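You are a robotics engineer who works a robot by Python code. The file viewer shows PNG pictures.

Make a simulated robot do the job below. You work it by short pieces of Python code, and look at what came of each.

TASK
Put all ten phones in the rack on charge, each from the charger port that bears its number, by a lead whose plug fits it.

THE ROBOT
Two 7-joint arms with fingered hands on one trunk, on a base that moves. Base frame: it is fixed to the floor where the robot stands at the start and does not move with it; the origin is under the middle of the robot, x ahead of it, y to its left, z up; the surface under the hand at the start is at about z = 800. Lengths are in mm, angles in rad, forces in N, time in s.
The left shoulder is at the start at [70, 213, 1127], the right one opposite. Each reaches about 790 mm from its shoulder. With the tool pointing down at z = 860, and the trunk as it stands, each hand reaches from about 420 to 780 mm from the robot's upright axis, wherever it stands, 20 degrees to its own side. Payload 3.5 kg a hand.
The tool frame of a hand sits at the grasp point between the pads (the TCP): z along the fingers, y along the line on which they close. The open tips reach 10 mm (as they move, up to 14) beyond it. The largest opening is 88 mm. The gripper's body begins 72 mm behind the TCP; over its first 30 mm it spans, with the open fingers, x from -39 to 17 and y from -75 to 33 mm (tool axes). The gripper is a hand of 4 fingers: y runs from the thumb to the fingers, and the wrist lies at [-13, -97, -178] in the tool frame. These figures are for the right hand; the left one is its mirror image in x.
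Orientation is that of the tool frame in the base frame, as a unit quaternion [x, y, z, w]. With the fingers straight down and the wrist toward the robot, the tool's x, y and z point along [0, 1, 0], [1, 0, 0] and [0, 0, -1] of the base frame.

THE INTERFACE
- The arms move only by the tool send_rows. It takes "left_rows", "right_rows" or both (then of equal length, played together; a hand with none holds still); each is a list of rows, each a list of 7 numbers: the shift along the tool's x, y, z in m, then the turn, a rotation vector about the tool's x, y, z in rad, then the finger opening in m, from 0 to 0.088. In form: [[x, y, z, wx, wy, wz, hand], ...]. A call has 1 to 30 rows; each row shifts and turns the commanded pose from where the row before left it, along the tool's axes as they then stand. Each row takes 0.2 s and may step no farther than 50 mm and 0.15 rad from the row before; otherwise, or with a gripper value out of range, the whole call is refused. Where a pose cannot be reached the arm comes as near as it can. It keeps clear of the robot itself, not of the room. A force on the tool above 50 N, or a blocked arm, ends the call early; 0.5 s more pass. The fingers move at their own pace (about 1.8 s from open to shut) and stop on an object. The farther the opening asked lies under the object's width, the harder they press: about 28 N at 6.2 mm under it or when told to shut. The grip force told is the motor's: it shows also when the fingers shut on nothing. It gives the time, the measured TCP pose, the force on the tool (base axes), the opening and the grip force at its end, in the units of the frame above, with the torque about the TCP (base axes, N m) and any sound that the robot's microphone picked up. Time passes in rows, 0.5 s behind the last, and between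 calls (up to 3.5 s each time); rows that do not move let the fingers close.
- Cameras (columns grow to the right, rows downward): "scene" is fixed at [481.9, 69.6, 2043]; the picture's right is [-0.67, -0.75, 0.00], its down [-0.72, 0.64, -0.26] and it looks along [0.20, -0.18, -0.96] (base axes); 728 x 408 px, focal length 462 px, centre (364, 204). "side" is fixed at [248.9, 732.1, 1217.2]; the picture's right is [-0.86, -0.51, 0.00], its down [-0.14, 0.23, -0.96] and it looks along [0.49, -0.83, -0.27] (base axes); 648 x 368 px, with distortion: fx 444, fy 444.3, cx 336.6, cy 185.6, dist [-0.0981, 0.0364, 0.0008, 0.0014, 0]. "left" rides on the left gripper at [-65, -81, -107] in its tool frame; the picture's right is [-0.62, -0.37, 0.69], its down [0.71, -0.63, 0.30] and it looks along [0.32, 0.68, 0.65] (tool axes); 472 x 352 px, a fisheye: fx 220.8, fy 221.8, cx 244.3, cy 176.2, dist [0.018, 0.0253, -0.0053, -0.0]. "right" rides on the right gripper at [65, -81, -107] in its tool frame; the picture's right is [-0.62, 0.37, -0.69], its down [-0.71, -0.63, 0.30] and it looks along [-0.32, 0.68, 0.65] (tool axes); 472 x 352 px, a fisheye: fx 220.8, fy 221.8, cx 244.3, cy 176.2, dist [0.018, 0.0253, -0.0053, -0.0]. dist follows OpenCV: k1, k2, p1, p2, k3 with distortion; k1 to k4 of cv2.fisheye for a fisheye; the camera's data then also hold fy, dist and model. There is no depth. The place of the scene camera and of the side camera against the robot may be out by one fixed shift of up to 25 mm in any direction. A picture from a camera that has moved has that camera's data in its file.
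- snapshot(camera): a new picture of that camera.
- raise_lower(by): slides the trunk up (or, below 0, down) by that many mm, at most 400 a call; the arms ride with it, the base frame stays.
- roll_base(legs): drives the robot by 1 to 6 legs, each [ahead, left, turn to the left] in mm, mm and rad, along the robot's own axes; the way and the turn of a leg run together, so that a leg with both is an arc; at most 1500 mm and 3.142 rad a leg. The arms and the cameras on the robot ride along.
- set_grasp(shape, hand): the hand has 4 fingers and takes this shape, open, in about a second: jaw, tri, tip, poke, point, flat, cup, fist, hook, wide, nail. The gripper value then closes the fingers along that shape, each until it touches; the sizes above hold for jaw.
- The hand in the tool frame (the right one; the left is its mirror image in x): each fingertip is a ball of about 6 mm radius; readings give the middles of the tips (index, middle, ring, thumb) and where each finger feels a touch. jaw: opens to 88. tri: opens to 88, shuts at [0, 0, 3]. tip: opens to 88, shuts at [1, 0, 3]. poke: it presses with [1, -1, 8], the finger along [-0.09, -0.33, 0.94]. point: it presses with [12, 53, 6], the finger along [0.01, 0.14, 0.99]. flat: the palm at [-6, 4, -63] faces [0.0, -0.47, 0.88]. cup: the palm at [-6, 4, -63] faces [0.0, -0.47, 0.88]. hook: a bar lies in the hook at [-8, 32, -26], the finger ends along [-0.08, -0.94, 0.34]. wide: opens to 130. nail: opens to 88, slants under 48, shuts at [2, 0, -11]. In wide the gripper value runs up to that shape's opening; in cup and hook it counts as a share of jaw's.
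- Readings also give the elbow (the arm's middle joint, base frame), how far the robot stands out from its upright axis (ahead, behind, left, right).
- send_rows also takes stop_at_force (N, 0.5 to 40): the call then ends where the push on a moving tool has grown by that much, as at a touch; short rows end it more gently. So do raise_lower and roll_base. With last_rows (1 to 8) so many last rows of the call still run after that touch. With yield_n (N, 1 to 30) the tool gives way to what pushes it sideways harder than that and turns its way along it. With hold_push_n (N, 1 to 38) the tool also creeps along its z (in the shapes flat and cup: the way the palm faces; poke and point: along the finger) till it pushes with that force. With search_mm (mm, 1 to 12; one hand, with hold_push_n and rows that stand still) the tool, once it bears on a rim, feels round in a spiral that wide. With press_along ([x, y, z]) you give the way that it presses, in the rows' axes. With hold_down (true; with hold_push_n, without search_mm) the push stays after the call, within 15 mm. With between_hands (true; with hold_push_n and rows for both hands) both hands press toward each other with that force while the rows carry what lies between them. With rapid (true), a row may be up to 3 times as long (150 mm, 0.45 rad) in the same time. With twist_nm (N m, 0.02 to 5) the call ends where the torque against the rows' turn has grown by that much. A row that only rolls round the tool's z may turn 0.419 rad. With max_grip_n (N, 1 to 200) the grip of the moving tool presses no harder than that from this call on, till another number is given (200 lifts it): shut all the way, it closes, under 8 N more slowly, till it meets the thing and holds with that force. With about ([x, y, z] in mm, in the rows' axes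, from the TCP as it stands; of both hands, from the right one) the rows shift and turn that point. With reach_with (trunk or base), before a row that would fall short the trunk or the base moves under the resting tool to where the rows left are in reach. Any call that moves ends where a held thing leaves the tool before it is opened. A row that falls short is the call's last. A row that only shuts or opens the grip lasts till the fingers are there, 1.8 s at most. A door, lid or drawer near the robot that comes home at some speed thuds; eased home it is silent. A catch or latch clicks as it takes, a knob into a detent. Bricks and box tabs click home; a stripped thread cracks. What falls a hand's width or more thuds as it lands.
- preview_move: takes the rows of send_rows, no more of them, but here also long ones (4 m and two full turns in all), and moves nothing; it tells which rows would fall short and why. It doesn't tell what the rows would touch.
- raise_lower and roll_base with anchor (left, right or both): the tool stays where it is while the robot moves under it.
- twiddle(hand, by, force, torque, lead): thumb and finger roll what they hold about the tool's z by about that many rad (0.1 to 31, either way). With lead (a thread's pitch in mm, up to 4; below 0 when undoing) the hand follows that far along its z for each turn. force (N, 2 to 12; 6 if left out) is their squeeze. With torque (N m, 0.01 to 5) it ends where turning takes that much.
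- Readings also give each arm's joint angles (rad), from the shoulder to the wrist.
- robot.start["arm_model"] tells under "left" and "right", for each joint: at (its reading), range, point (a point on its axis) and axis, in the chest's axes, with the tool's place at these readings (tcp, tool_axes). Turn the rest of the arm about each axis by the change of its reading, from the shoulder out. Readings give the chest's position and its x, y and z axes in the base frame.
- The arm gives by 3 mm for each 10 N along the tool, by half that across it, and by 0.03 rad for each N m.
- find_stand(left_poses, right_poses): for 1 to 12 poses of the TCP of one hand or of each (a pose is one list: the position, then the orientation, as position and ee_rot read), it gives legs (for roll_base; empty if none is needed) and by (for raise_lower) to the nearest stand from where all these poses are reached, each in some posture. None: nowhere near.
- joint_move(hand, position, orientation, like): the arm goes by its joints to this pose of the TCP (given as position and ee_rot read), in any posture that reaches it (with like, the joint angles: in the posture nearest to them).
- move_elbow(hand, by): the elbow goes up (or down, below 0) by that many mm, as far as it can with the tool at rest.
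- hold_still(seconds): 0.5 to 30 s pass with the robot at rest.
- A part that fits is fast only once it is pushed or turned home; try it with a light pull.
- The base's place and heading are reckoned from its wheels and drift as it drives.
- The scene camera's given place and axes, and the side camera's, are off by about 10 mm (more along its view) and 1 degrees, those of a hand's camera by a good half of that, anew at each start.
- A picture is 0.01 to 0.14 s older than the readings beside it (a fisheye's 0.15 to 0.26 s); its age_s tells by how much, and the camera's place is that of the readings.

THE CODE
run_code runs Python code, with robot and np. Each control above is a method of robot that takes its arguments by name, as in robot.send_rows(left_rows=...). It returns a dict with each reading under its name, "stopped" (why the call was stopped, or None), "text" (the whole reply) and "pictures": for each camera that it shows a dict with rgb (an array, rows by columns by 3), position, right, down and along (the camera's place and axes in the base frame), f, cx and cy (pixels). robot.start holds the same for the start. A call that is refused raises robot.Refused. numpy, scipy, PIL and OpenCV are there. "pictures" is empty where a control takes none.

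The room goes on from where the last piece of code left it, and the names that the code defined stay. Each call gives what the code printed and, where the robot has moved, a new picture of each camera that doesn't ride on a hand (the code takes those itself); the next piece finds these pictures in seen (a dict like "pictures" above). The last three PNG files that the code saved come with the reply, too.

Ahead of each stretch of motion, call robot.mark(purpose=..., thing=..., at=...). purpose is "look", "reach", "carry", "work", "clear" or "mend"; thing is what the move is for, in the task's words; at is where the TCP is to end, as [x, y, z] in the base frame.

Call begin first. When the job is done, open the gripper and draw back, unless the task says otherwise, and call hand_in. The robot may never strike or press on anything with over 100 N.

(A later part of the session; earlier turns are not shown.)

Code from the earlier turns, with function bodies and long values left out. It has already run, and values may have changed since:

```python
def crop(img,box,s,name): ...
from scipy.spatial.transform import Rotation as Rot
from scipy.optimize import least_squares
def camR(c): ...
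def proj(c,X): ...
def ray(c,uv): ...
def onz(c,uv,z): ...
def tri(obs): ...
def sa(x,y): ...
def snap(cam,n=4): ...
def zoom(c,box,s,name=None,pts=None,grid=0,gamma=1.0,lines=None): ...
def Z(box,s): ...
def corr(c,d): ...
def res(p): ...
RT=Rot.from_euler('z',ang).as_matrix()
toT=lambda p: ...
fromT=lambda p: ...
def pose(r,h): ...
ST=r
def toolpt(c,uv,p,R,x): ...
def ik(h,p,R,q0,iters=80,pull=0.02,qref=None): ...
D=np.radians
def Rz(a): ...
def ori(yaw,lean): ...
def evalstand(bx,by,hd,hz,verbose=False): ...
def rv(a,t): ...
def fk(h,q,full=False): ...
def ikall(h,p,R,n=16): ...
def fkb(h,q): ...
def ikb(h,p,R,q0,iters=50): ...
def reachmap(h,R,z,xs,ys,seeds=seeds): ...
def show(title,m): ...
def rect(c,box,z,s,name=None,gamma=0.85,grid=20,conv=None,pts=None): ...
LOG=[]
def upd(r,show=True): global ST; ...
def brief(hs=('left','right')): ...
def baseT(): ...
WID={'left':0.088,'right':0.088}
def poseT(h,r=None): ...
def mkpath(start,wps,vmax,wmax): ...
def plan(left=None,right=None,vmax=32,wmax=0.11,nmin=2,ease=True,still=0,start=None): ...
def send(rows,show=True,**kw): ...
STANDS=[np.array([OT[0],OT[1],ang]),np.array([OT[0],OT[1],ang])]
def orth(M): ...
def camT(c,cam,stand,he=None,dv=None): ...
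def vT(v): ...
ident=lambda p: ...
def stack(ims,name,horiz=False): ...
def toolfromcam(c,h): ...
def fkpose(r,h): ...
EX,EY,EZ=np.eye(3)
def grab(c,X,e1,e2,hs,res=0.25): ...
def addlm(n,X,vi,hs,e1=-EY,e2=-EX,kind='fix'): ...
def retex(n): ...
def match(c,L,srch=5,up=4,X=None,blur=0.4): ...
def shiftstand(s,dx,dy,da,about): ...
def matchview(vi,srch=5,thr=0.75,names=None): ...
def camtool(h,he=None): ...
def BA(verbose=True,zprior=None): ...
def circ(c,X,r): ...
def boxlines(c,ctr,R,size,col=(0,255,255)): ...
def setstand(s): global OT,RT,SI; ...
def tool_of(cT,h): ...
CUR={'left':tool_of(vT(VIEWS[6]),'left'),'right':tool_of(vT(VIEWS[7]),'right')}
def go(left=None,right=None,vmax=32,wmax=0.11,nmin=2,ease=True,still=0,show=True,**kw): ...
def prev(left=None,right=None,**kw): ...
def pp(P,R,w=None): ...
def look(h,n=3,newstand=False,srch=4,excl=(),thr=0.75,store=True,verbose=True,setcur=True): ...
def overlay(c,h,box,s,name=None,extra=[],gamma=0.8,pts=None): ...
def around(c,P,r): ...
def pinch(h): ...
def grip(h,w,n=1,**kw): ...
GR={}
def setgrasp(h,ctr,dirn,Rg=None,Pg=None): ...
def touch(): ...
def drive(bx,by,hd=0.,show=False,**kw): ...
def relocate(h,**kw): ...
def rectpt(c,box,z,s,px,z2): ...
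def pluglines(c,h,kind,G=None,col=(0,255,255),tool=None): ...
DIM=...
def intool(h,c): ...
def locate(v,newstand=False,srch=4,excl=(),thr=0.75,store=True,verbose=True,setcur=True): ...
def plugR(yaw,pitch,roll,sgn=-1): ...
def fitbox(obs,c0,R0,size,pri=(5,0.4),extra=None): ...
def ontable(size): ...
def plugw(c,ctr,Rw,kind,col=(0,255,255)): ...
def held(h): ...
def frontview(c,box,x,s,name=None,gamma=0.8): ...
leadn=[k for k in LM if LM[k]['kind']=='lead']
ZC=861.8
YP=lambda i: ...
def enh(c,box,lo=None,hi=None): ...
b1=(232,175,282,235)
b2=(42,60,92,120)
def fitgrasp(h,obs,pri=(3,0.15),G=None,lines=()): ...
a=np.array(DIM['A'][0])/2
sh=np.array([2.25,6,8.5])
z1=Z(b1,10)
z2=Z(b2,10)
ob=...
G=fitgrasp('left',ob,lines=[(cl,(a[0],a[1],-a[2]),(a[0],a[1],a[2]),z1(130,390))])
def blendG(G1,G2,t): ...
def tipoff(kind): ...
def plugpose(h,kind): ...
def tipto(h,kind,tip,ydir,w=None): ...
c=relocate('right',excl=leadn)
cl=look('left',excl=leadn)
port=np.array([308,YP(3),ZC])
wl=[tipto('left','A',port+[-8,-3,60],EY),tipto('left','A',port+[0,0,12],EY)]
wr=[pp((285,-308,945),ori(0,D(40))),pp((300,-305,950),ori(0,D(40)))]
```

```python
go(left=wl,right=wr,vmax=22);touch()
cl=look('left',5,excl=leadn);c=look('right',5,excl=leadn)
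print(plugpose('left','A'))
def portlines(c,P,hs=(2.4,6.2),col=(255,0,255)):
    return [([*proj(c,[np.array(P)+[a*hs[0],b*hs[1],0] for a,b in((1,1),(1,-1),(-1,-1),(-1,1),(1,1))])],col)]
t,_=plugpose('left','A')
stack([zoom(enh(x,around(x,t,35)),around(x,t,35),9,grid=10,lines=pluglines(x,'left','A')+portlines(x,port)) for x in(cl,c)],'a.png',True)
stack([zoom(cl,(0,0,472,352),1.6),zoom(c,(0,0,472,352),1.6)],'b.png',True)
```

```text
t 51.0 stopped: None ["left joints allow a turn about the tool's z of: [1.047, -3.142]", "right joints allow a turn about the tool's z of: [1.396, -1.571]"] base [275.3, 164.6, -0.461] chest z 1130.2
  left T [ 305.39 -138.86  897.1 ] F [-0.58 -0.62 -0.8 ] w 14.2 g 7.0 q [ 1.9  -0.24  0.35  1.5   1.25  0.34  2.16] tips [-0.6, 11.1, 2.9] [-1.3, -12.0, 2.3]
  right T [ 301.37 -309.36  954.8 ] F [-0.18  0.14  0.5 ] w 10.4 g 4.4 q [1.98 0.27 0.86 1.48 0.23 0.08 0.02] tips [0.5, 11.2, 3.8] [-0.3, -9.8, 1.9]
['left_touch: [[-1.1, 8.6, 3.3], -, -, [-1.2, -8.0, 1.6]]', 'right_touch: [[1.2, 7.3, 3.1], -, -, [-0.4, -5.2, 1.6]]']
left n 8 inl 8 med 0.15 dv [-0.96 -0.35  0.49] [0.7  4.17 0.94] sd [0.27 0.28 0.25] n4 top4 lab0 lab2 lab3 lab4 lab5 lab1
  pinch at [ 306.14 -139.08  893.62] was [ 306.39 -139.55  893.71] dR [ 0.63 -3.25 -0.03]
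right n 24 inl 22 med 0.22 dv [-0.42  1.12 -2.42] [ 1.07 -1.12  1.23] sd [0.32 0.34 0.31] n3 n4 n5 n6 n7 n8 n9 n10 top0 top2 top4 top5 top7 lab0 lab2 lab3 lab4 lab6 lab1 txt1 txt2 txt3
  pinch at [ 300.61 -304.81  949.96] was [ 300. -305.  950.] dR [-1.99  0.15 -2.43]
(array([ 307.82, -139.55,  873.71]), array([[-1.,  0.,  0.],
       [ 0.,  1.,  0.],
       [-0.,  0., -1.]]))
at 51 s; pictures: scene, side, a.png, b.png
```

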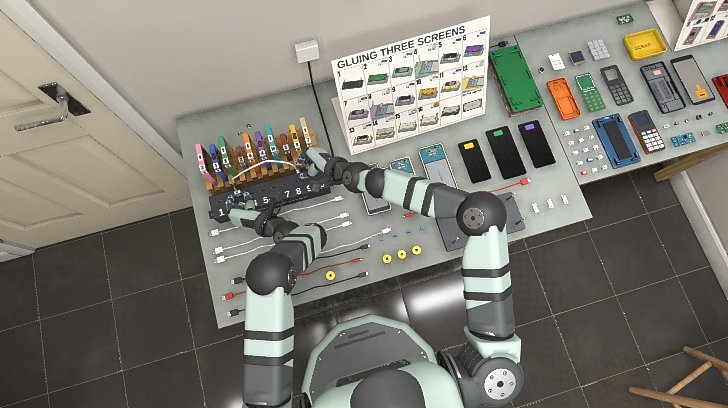

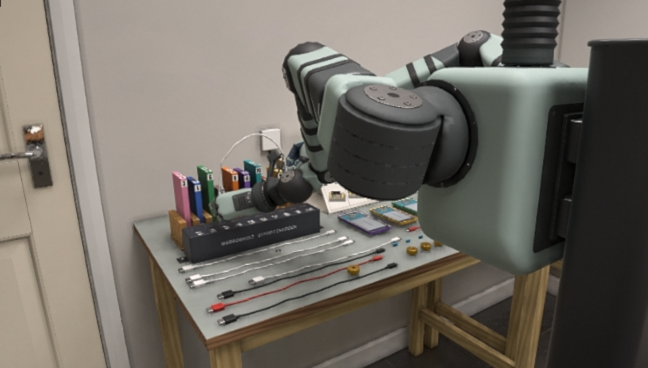

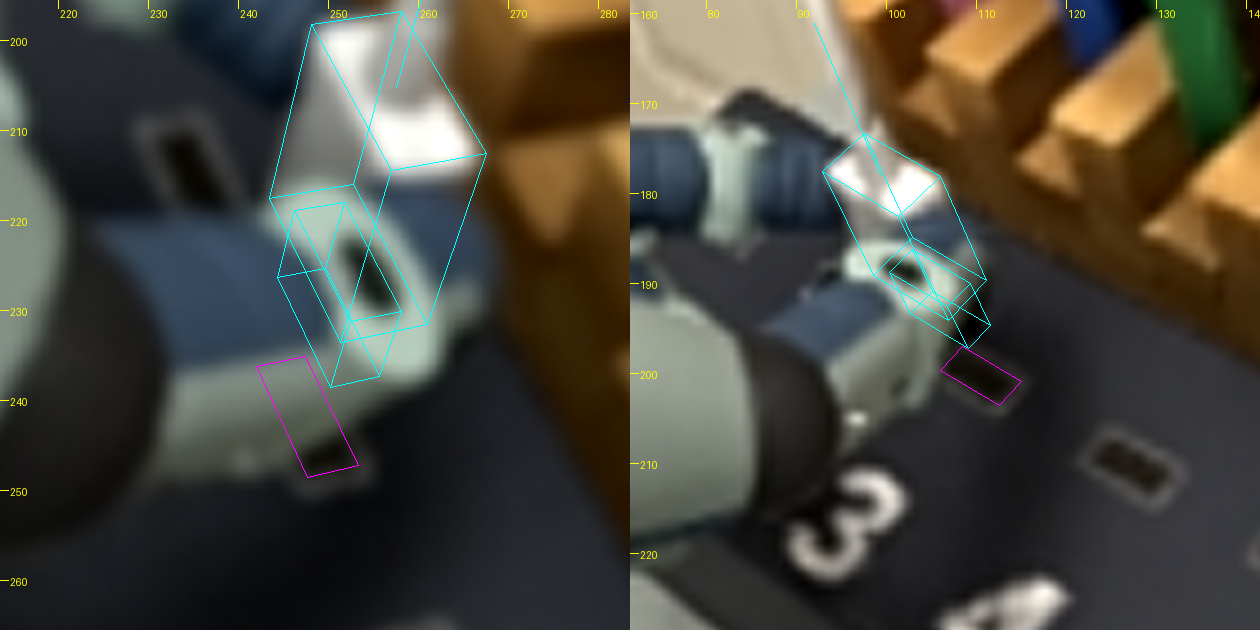

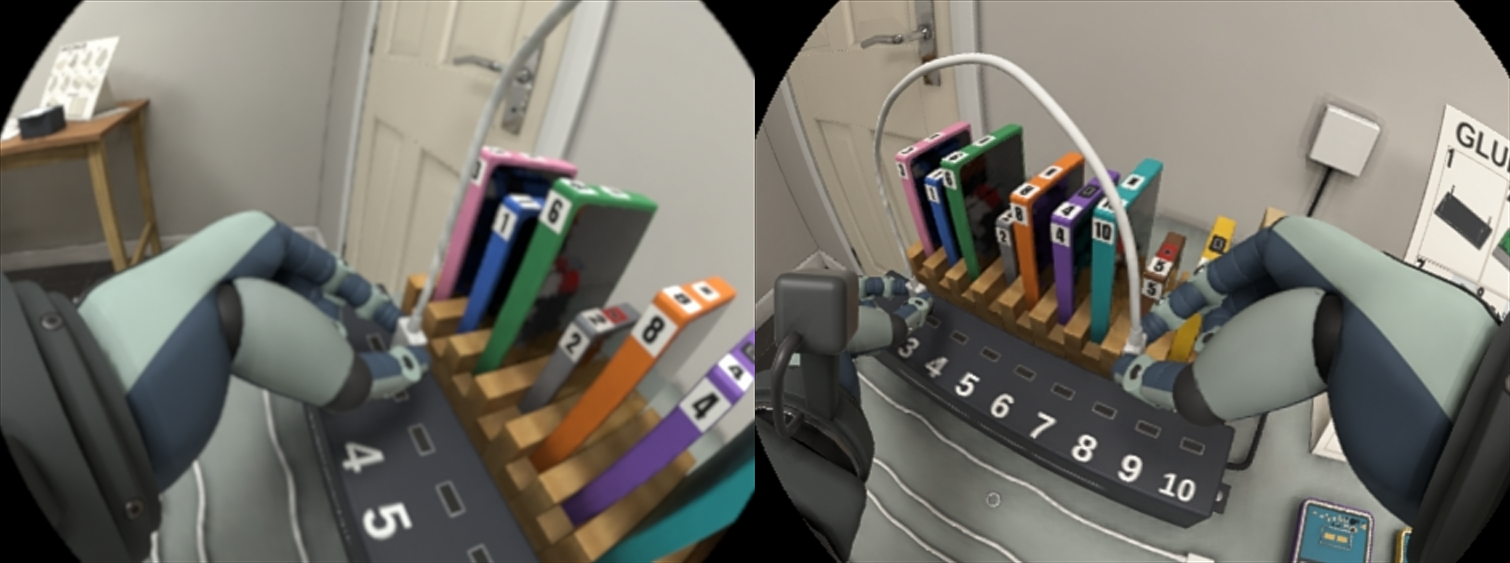

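```python
robot.mark(purpose='work',thing='big plug into port 3',at=fromT(port+[0,0,12]).tolist())
z0=poseT('left')[0][2];t0=plugpose('left','A')[0]
r=go(left=[tipto('left','A',port+[0,0,-9.5],EY)],vmax=2.5,ease=False,stop_at_force=2.5)
print('tip depth by reading',t0[2]+poseT('left')[0][2]-z0-ZC);touch()
cl=look('left',4,excl=leadn);c=look('right',4,excl=leadn,verbose=False,store=False)
t,_=plugpose('left','A');print(t-port)
stack([zoom(enh(x,around(x,t,35)),around(x,t,35),9,grid=10,lines=pluglines(x,'left','A')+portlines(x,port)) for x in(cl,c)],'a.png',True)
```

```text
t 53.0 stopped: stopped in row 8 (left hand): the force on the tool changed by as much as was asked; the commanded pose now lies on the row's line, as far along as the tool got ["left joints allow a turn about the tool's z of: [1.047, -3.316]", "stopped in row 8 (left hand): the force on the tool changed by as much as was asked; the commanded pose now lies on the row's line, as far along as the tool got"] base [275.3, 164.5, -0.461] chest z 1130.2
  left T [ 304.22 -140.11  885.4 ] F [-0.22  0.45  1.5 ] w 13.6 g 8.3 q [ 1.86 -0.25  0.34  1.47  1.25  0.35  2.17] tips [-0.6, 11.1, 2.9] [0.1, -11.9, 2.3]
tip depth by reading 0.21345888617986475
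['left_touch: [[-1.0, 7.2, 3.0], -, -, [-0.8, -8.0, 2.2]]', 'right_touch: [[0.3, 6.7, 3.4], -, -, [-0.1, -4.6, 2.9]]']
left n 8 inl 8 med 0.21 dv [-0.74  0.66  0.34] [0.11 5.73 2.03] sd [0.22 0.25 0.26] n4 n5 top4 lab0 lab2 lab3 lab4 lab1
  pinch at [ 306.61 -140.14  882.52] was [ 307.51 -140.63  883.45] dR [ 1.93 -3.86  0.35]
[ 0.29 -0.55  0.81]
at 53 s; pictures: scene, side, a.png
```

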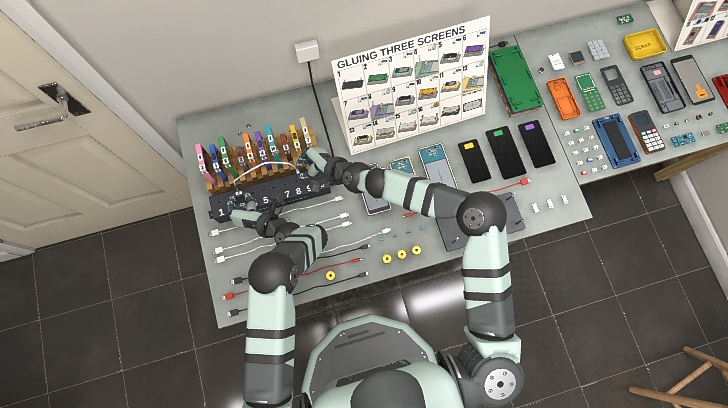

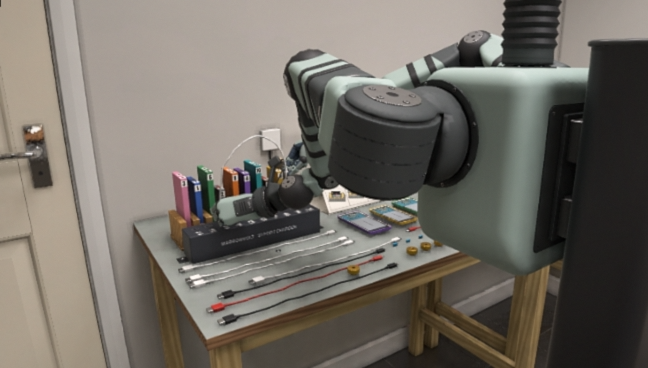

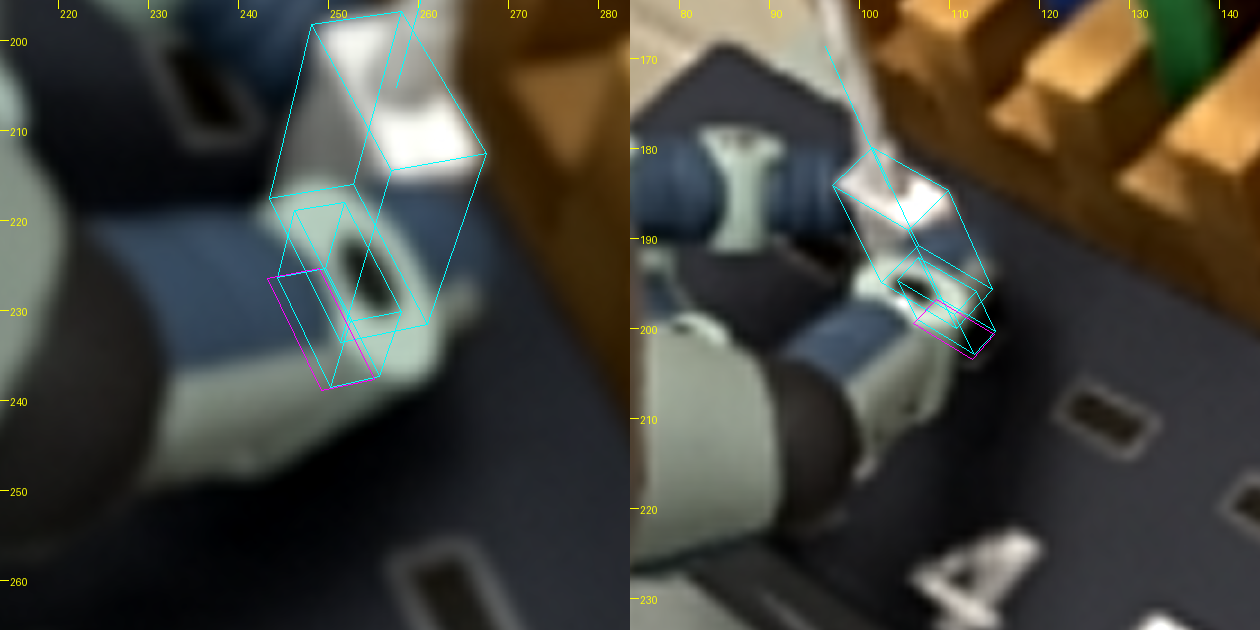

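```python
def press(h,F,search=None,n=2,dirn=(0,0,-1),**kw):
    d=CUR[h][1].T@np.array(dirn,float);p0=poseT(h)[0]
    if search: kw['search_mm']=search
    r=robot.send_rows(**{h+'_rows':[[0,0,0,0,0,0,WID[h]]]*n},hold_push_n=F,press_along=d.tolist(),**kw);upd(r,False);brief([h])
    dp=poseT(h)[0]-p0;CUR[h]=(CUR[h][0]+dp,CUR[h][1]);print('moved',dp);touch();return r
def viewA(port,h='left',kind='A',o='right',s=9,r=35,hs=(2.4,6.2)):
    c1=look(h,4,excl=leadn,verbose=False,store=False);c2=look(o,4,excl=leadn,verbose=False,store=False)
    t,_=plugpose(h,kind);print('tip-port',t-port)
    stack([zoom(enh(x,around(x,port+[0,0,8],r)),around(x,port+[0,0,8],r),s,grid=10,lines=pluglines(x,h,kind)+portlines(x,port,hs)) for x in(c1,c2)],'a.png',True);return c1,c2
r=press('left',4,3)
cl,c=viewA(port)
```

```text
t 70.3 stopped: None ["left joints allow a turn about the tool's z of: [1.222, -3.316]", 'the left tool went since the first touch: [1.0, -1.1, -1.9]'] base [275.3, 164.5, -0.461] chest z 1129.3
  left T [ 305.79 -140.34  883.6 ] F [ 0.67  0.44 -0.7 ] w 10.5 g 6.2 q [ 1.86 -0.24  0.35  1.46  1.25  0.35  2.15] tips [0.4, 10.7, 4.4] [-1.3, -13.5, 2.9]
moved [ 1.56 -0.23 -1.8 ]
['left_touch: [[-1.0, 6.0, 3.9], -, -, [-1.0, -9.3, 3.3]]', 'right_touch: [[0.6, 7.0, 2.9], -, -, [0.0, -5.6, 2.4]]', 'the left tool went since the first touch: [1.0, -1.1, -1.9]']
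tip-port [ 0.62 -1.06 -1.63]
at 71 s; pictures: scene, side, a.png
```

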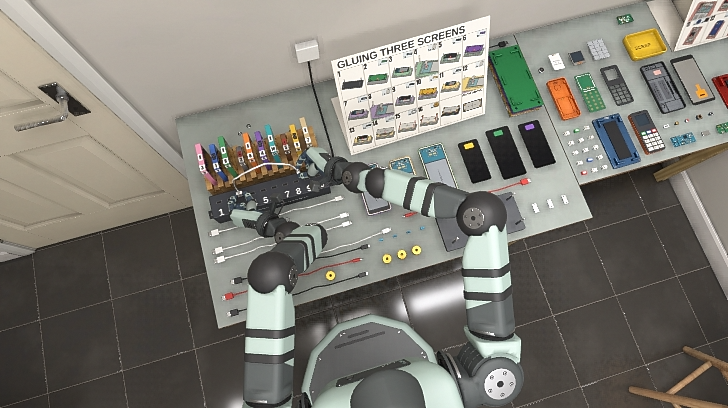

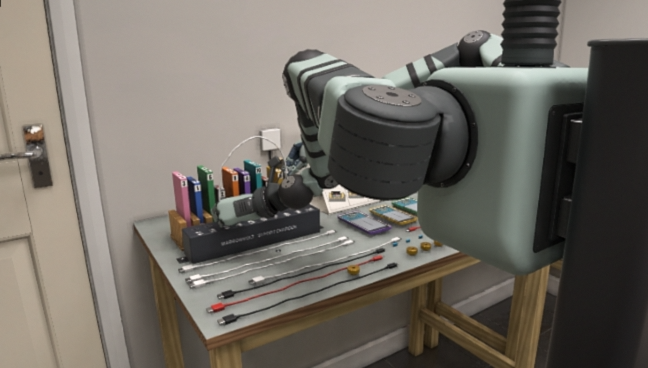

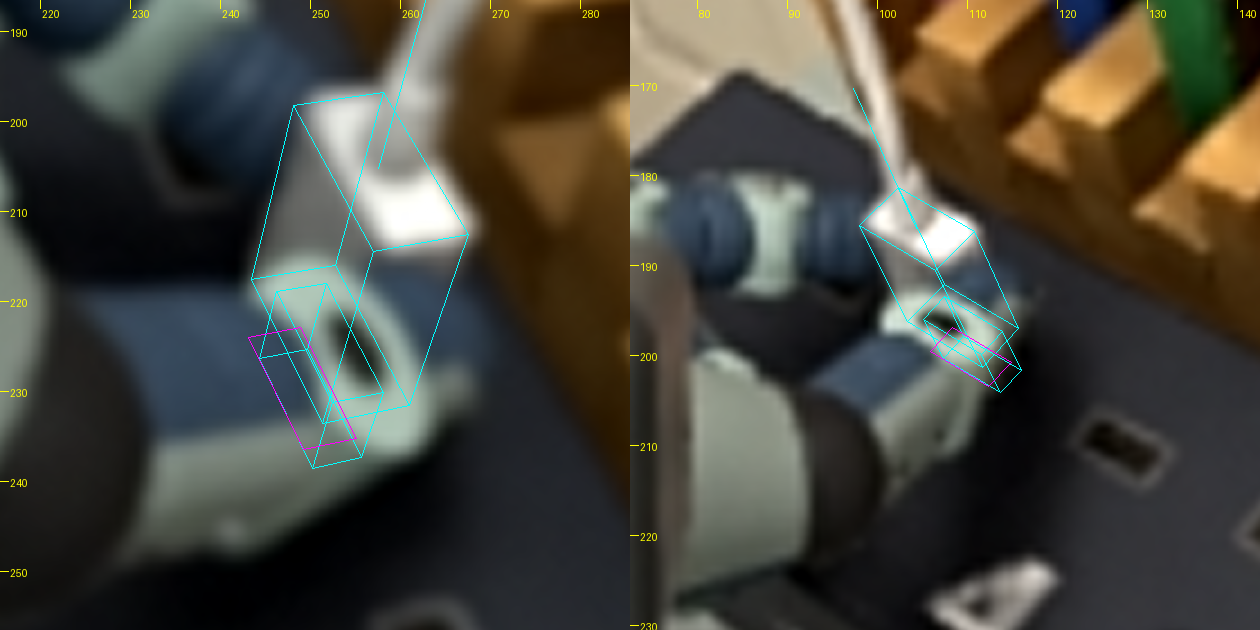

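```python
cl['rgb']=snap('left',12)['rgb'];c['rgb']=snap('right',12)['rgb'];cD=camT(snap('side',12),'side',STANDS[0])
b1=(232,178,282,238);b2=(88,165,128,213);b3=around(cD,port+[0,0,12],16)
stack([zoom(enh(cl,b1),b1,12,grid=10,gamma=0.7),zoom(enh(c,b2),b2,15,grid=10,gamma=0.5),zoom(enh(cD,b3),b3,15,gamma=0.6,lines=portlines(cD,port))],'a.png',True)
zoom(enh(cl,(255,230,300,330)),(250,240,320,330),10,'b.png',gamma=0.5)
```

```text
at 71 s; pictures: a.png, b.png
```

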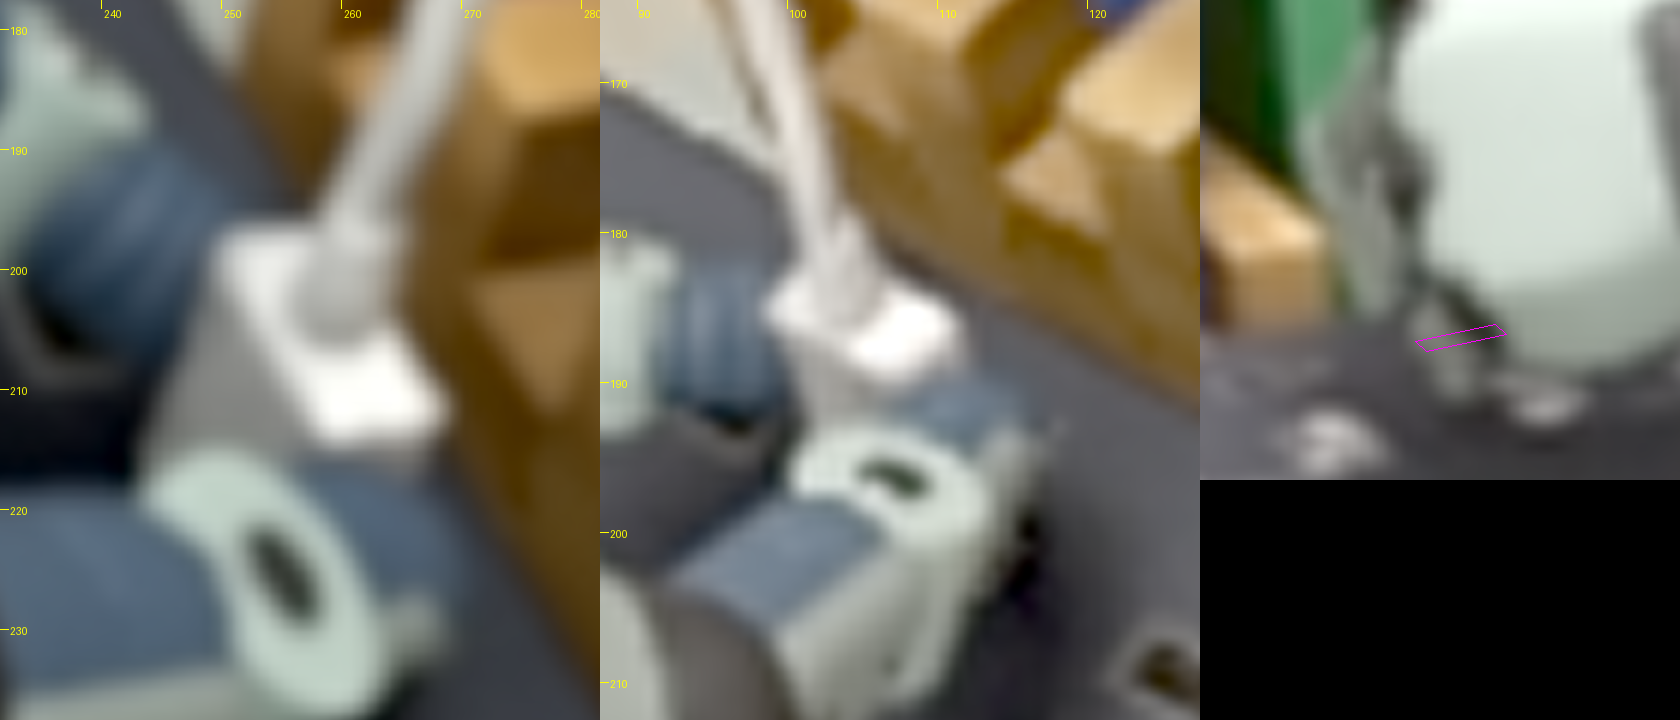

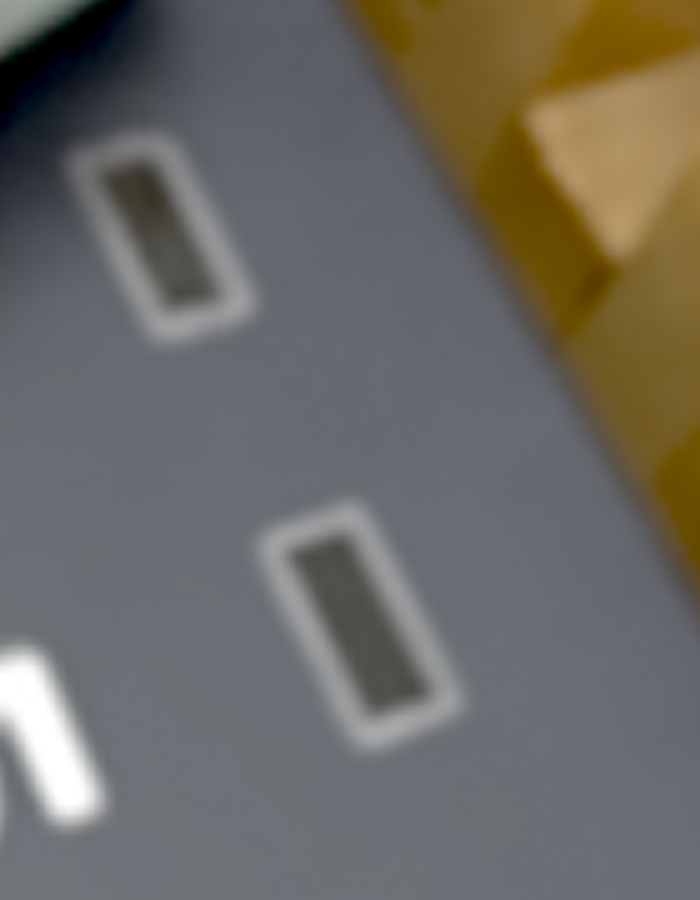

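```python
z1=Z(b1,12);z2=Z(b2,15)
ob=[(cl,(a[0],a[1],-a[2]),z1(216,238)),(cl,(a[0],-a[1],-a[2]),z1(322,447)),(cl,(-a[0],-a[1],-a[2]),z1(455,417)),(cl,(0,0,-a[2]-8),z1(372,205)),
(c,(a[0],a[1],-a[2]),z2(160,306)),(c,(a[0],-a[1],-a[2]),z2(278,383)),(c,(-a[0],-a[1],-a[2]),z2(368,322))]
G=fitgrasp('left',ob,lines=[(cl,(a[0],a[1],-a[2]),(a[0],a[1],a[2]),z1(140,440)),(c,(a[0],a[1],-a[2]),(a[0],a[1],a[2]),z2(192,420))]);print(G)
p,R=CUR['left'];Rw=R@G[1];print('tip-port',p+R@G[0]+Rw[:,2]*tipoff('A')-port,'rear-port',p+R@G[0]-Rw[:,2]*a[2]-port,'\n',Rw)
stack([zoom(enh(x,b_),b_,s_,grid=10,lines=pluglines(x,'left','A',G=G)+portlines(x,port)) for x,b_,s_ in((cl,b1,12),(c,b2,15))],'a.png',True)
```

```text
res [-0.5 -0.4  0.6 -1.4 -0.6  0.5  0.1  1.6 -0.4 -0.   1.  -0.1 -1.5 -0.2 -0.1 -0.9] 
d [-1.48 -2.14  2.83] rot deg [-0.73  4.73 -0.78] sd [0.8  1.27 1.28 1.9  1.9  1.48]
(array([-1.16, -3.25,  3.2 ]), array([[ 0.43,  0.03,  0.9 ],
       [ 0.01,  1.  , -0.04],
       [-0.9 ,  0.03,  0.43]]))
tip-port [-2.37 -2.98  1.26] rear-port [-0.08 -3.37 29.17] 
 [[-1.   -0.01 -0.08]
 [-0.01  1.    0.01]
 [ 0.08  0.02 -1.  ]]
at 71 s; pictures: a.png
```

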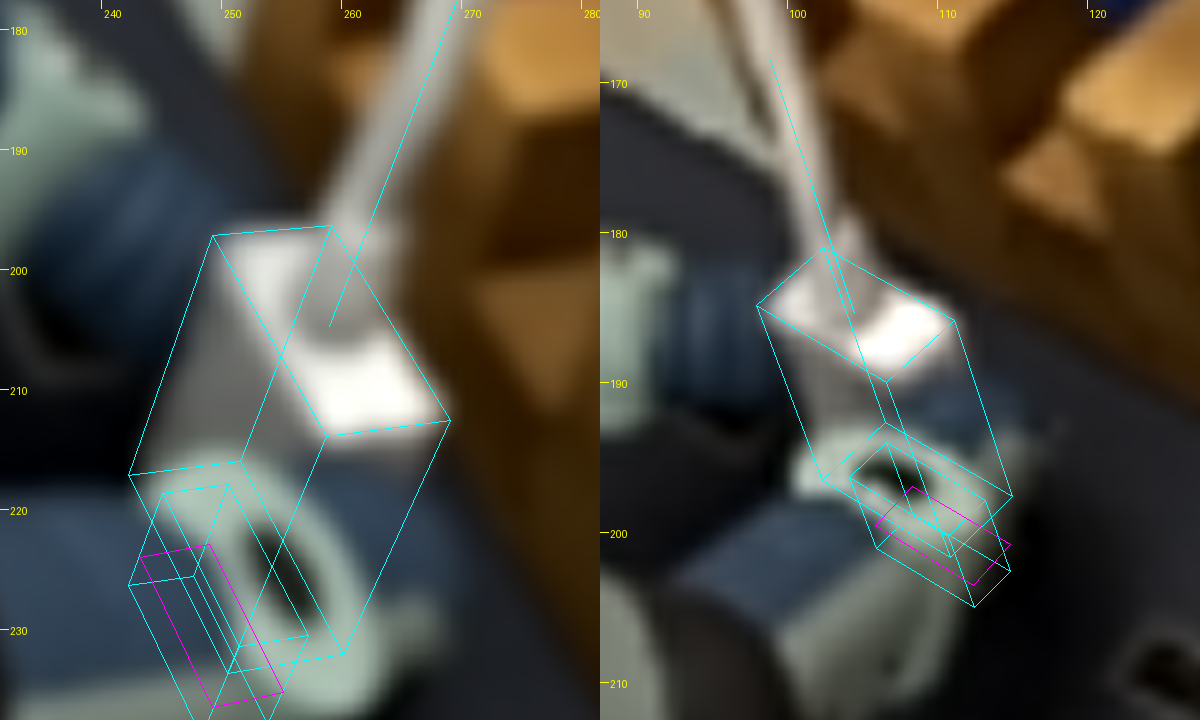

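```python
GR['left']=(np.array([0.5,-1.1,5.9]),G[1]);print(plugpose('left','A')[0]-port)
def mf(h):
    r=ST;k=h+'_mean force';return np.array(r[k] if k in r else r[h+'_contact_force'])@RT
p,R=CUR['left']
r=go(left=[(p+[-1.5,0.6,-0.7],R)],vmax=1,ease=False,still=3,show=False);print('F',mf('left'))
p,R=CUR['left'];z0=poseT('left')[0][2]
r=go(left=[(p+[0,0,-7],R)],vmax=1.2,ease=False,stop_at_force=6)
print('went',poseT('left')[0][2]-z0);touch()
cl,c=viewA(port)
```

```text
[-0.93 -0.65 -1.42]
F [-0.23 -0.37  0.79]
t 73.5 stopped: None ["left joints allow a turn about the tool's z of: [1.047, -3.316]"] base [275.3, 164.5, -0.461] chest z 1130.6
  left T [ 304.85 -140.24  879.9 ] F [-0.99 -0.49  6.8 ] w 10.4 g 15.1 q [ 1.84 -0.25  0.34  1.45  1.25  0.35  2.16] tips [-1.2, 10.0, 3.2] [-1.1, -13.3, 1.6]
went -4.2000000000000455
['left_touch: [[-0.7, 7.6, 2.5], -, -, [-0.9, -8.5, 2.9]]', 'right_touch: [[0.5, 6.8, 3.0], -, -, [0.3, -4.8, 1.8]]']
tip-port [-2.46 -0.   -4.74]
at 74 s; pictures: scene, side, a.png
```

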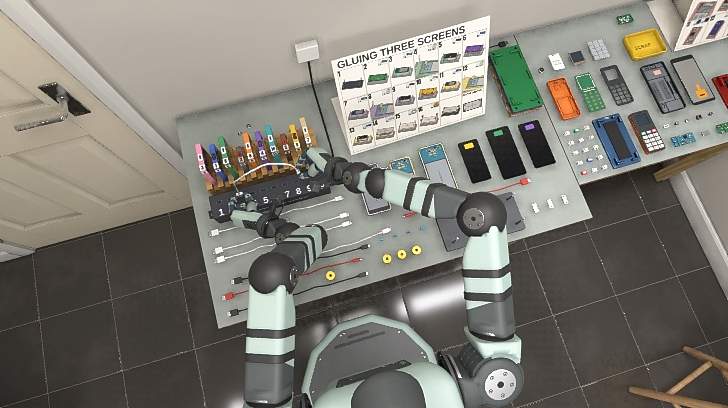

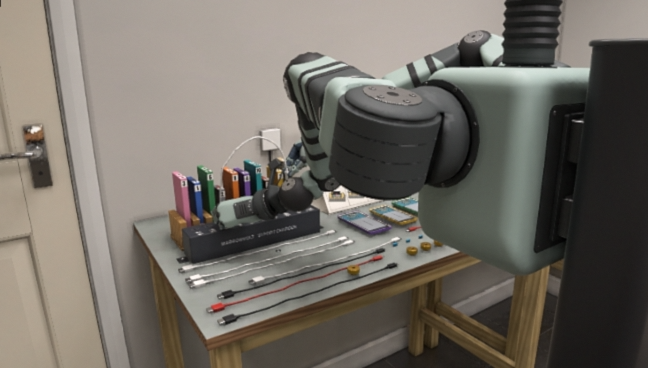

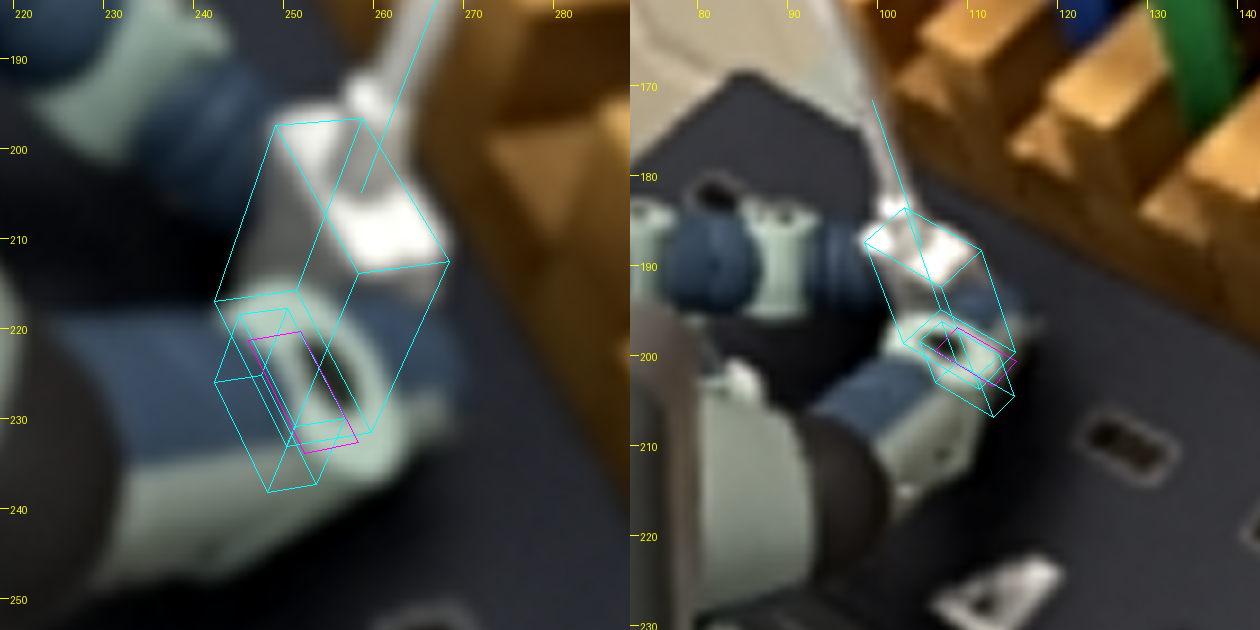

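```python
r=press('left',11,n=5)
print(r['text'].split('chest axes')[1])
cl,c=viewA(port)
```

```text
t 74.9 stopped: None ["left joints allow a turn about the tool's z of: [1.047, -3.316]"] base [275.3, 164.6, -0.461] chest z 1129.9
  left T [ 303.95 -140.46  877.3 ] F [-1.08 -1.87  9.1 ] w 10.7 g 15.3 q [ 1.83 -0.25  0.34  1.44  1.25  0.36  2.16] tips [-2.7, 10.2, 4.5] [-1.6, -12.7, 1.5]
moved [-0.9  -0.22 -2.6 ]
['left_touch: [[-3.4, 7.8, 3.0], -, -, [-1.8, -9.5, 2.1]]', 'right_touch: [[0.5, 6.8, 2.9], -, -, [-0.3, -4.7, 2.2]]']
: [[0.8945, -0.4471, -0.0026], [0.4471, 0.8945, 0.0012], [0.0018, -0.0023, 1.0]]
tip-port [-1.98 -0.18 -7.09]
at 75 s; pictures: scene, side, a.png
```

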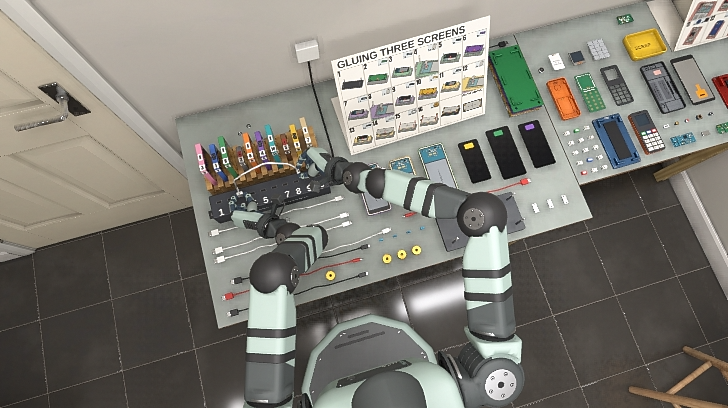

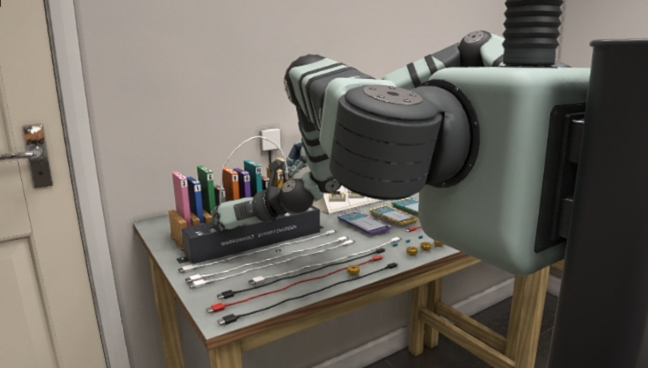

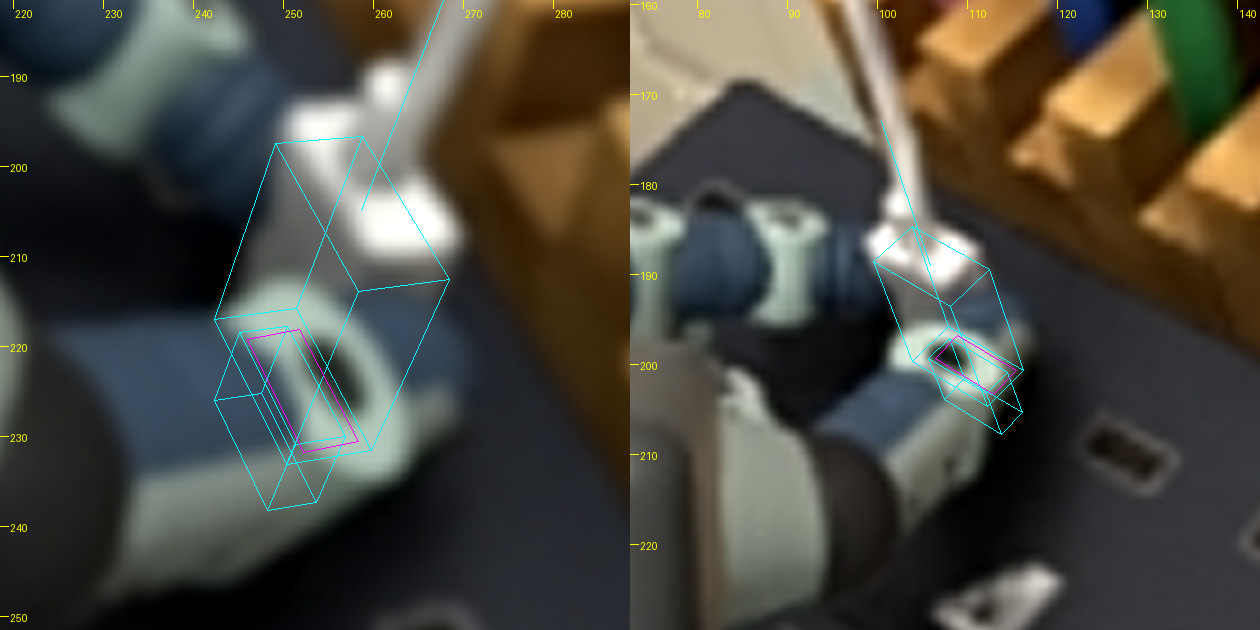

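```python
def seatlines(c,P,kind,ydir,depth,col=(0,255,255)):
    y=np.array(ydir,float);z=np.array([0,0,-1.]);Rw=np.array([np.cross(y,z),y,z]).T
    return plugw(c,np.array(P)+[0,0,tipoff(kind)-depth],Rw,kind,col)
c['rgb']=snap('right',10)['rgb'];cl['rgb']=snap('left',10)['rgb']
b2=(88,170,124,210);b1=(236,182,280,232)
stack([stack([zoom(enh(x,b_),b_,s_,lines=seatlines(x,port,'A',EY,d)) for d in(2,5,8.5)],None,True) for x,b_,s_ in((c,b2,13),(cl,b1,10.6))],'a.png')
print([ (l['t'],[k for k in l if 'sound' in k or 'hear' in k]) for l in LOG[-8:]])
```

```text
[(46.9, []), (48.9, []), (51.0, []), (53.0, []), (70.3, []), (71.7, []), (73.5, []), (74.9, [])]
at 75 s; pictures: a.png
```

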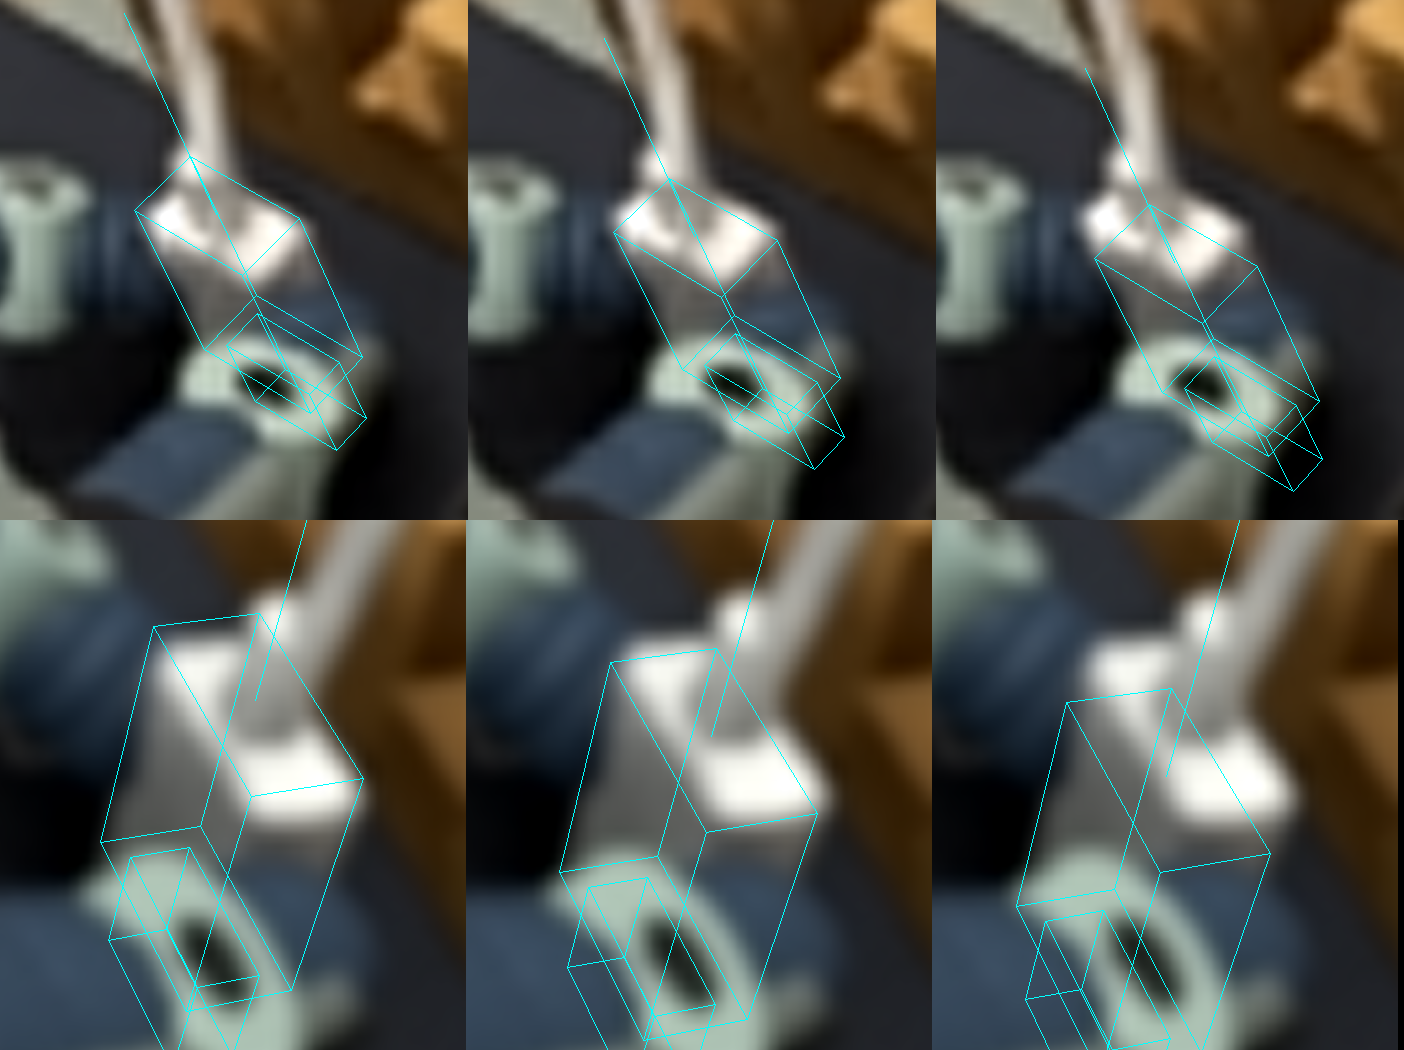

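```python
def press(h,F,search=None,n=2,dirn=(0,0,-1),shift=(0,0,0),**kw):
    d=CUR[h][1].T@np.array(dirn,float);p0=poseT(h)[0];s=CUR[h][1].T@np.array(shift,float)/1000
    if search: kw['search_mm']=search
    rows=[[*map(float,s),0,0,0,WID[h]]]+[[0,0,0,0,0,0,WID[h]]]*(n-1)
    r=robot.send_rows(**{h+'_rows':rows},hold_push_n=F,press_along=d.tolist(),**kw);upd(r,False);brief([h])
    dp=poseT(h)[0]-p0;CUR[h]=(CUR[h][0]+dp,CUR[h][1]);print('moved',dp,'meanF',mf(h),held(h));return r
r=press('left',15,n=6,shift=(-0.3,-0.8,0),max_grip_n=30)
c['rgb']=snap('right',6)['rgb'];cl=look('left',5,excl=leadn,verbose=False,store=False)
b1=around(cl,port+[0,0,18],25)
stack([stack([zoom(enh(x,b_),b_,s_,lines=seatlines(x,port,'A',EY,d)) for d in(4,8.5)],None,True) for x,b_,s_ in((c,b2,13),(cl,b1,9.4))],'a.png')
```

```text
t 76.3 stopped: None ["left joints allow a turn about the tool's z of: [1.047, -3.316]", 'heard: snap'] base [275.3, 164.6, -0.461] chest z 1130.0
  left T [ 303.69 -139.48  872.3 ] F [-1.12 -0.67 11.8 ] w 9.1 g 28.3 q [ 1.81 -0.25  0.33  1.43  1.25  0.36  2.17] tips [-1.0, 10.2, 2.3] [-3.4, -10.4, 1.5]
moved [-0.26  0.99 -5.  ] meanF [-1.05 -0.25 10.91] left_touch: [[-1.3, 8.8, 2.8], -, -, [-2.8, -8.2, 1.9]]
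at 76 s; pictures: scene, side, a.png
```

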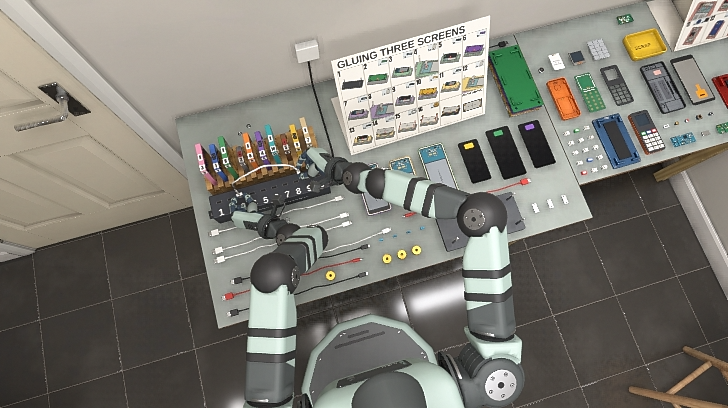

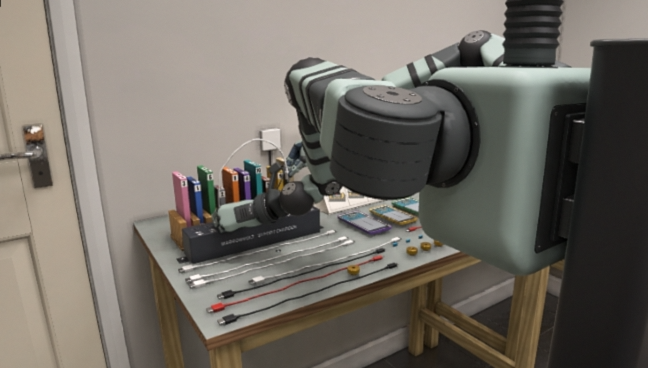

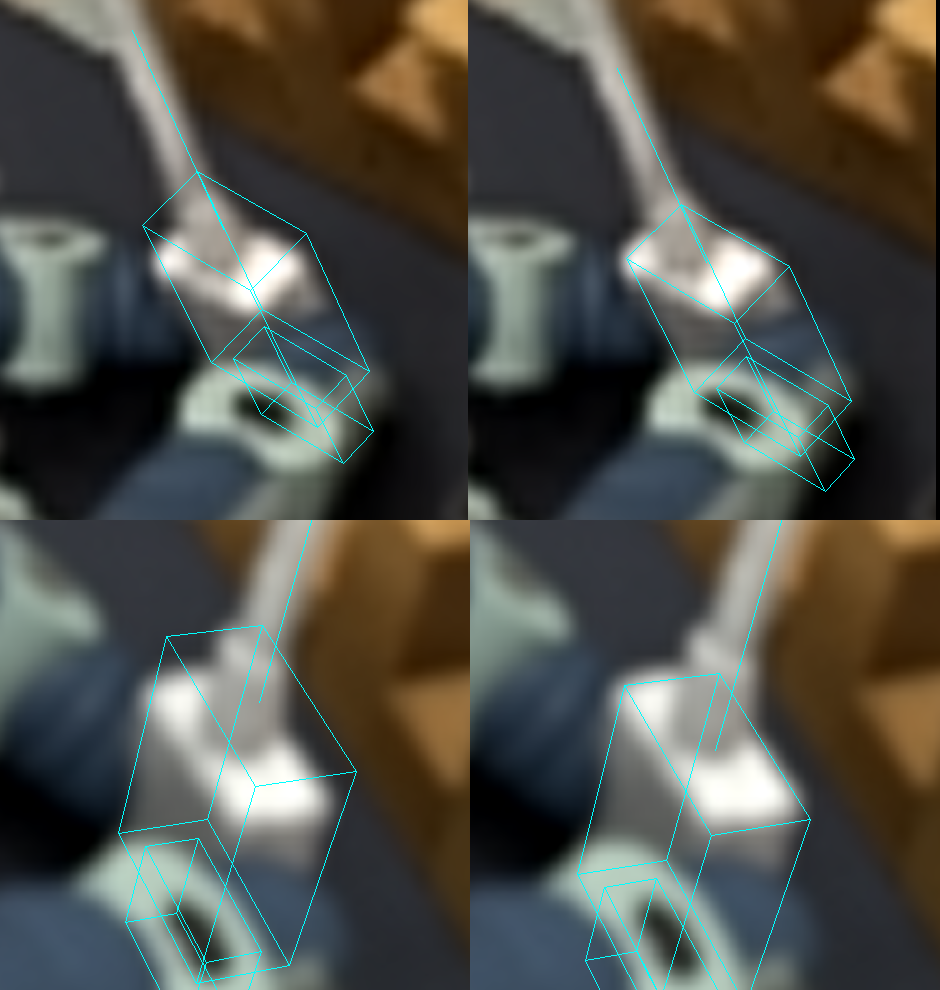

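```python
p,R=CUR['left']
r=go(left=[(p+[0,0,6.5],R)],vmax=2,ease=False,still=3,max_grip_n=12);print('meanF',mf('left'),held('left'))
robot.mark(purpose='clear',thing='big plug in port 3',at=fromT([230,-90,960]).tolist())
r=grip('left',0.023,n=1)
c['rgb']=snap('right',4)['rgb']
zoom(enh(c,b2),b2,13,'a.png',lines=seatlines(c,port,'A',EY,8.5))
```

```text
t 77.8 stopped: None ["left joints allow a turn about the tool's z of: [1.047, -3.316]"] base [275.4, 164.6, -0.461] chest z 1130.1
  left T [ 304.89 -139.89  874.8 ] F [-0.05 -0.36  3.1 ] w 11.7 g 12.2 q [ 1.83 -0.25  0.34  1.44  1.25  0.35  2.16] tips [-0.2, 10.8, 2.5] [0.2, -11.7, 2.0]
meanF [ 0.4  -0.06  4.25] left_touch: [[0.3, 8.5, 3.0], -, -, [0.1, -7.5, 2.5]]
t 80.2 stopped: None ["left joints allow a turn about the tool's z of: [1.222, -3.316]"] base [275.3, 164.6, -0.461] chest z 1129.7
  left T [ 305.82 -141.77  874.9 ] F [0.27 0.36 0.  ] w 22.8 g 0.2 q [ 1.83 -0.25  0.34  1.44  1.25  0.35  2.16] tips [-0.1, 16.7, 4.3] [0.8, -17.6, 1.9]
at 80 s; pictures: scene, side, a.png
```

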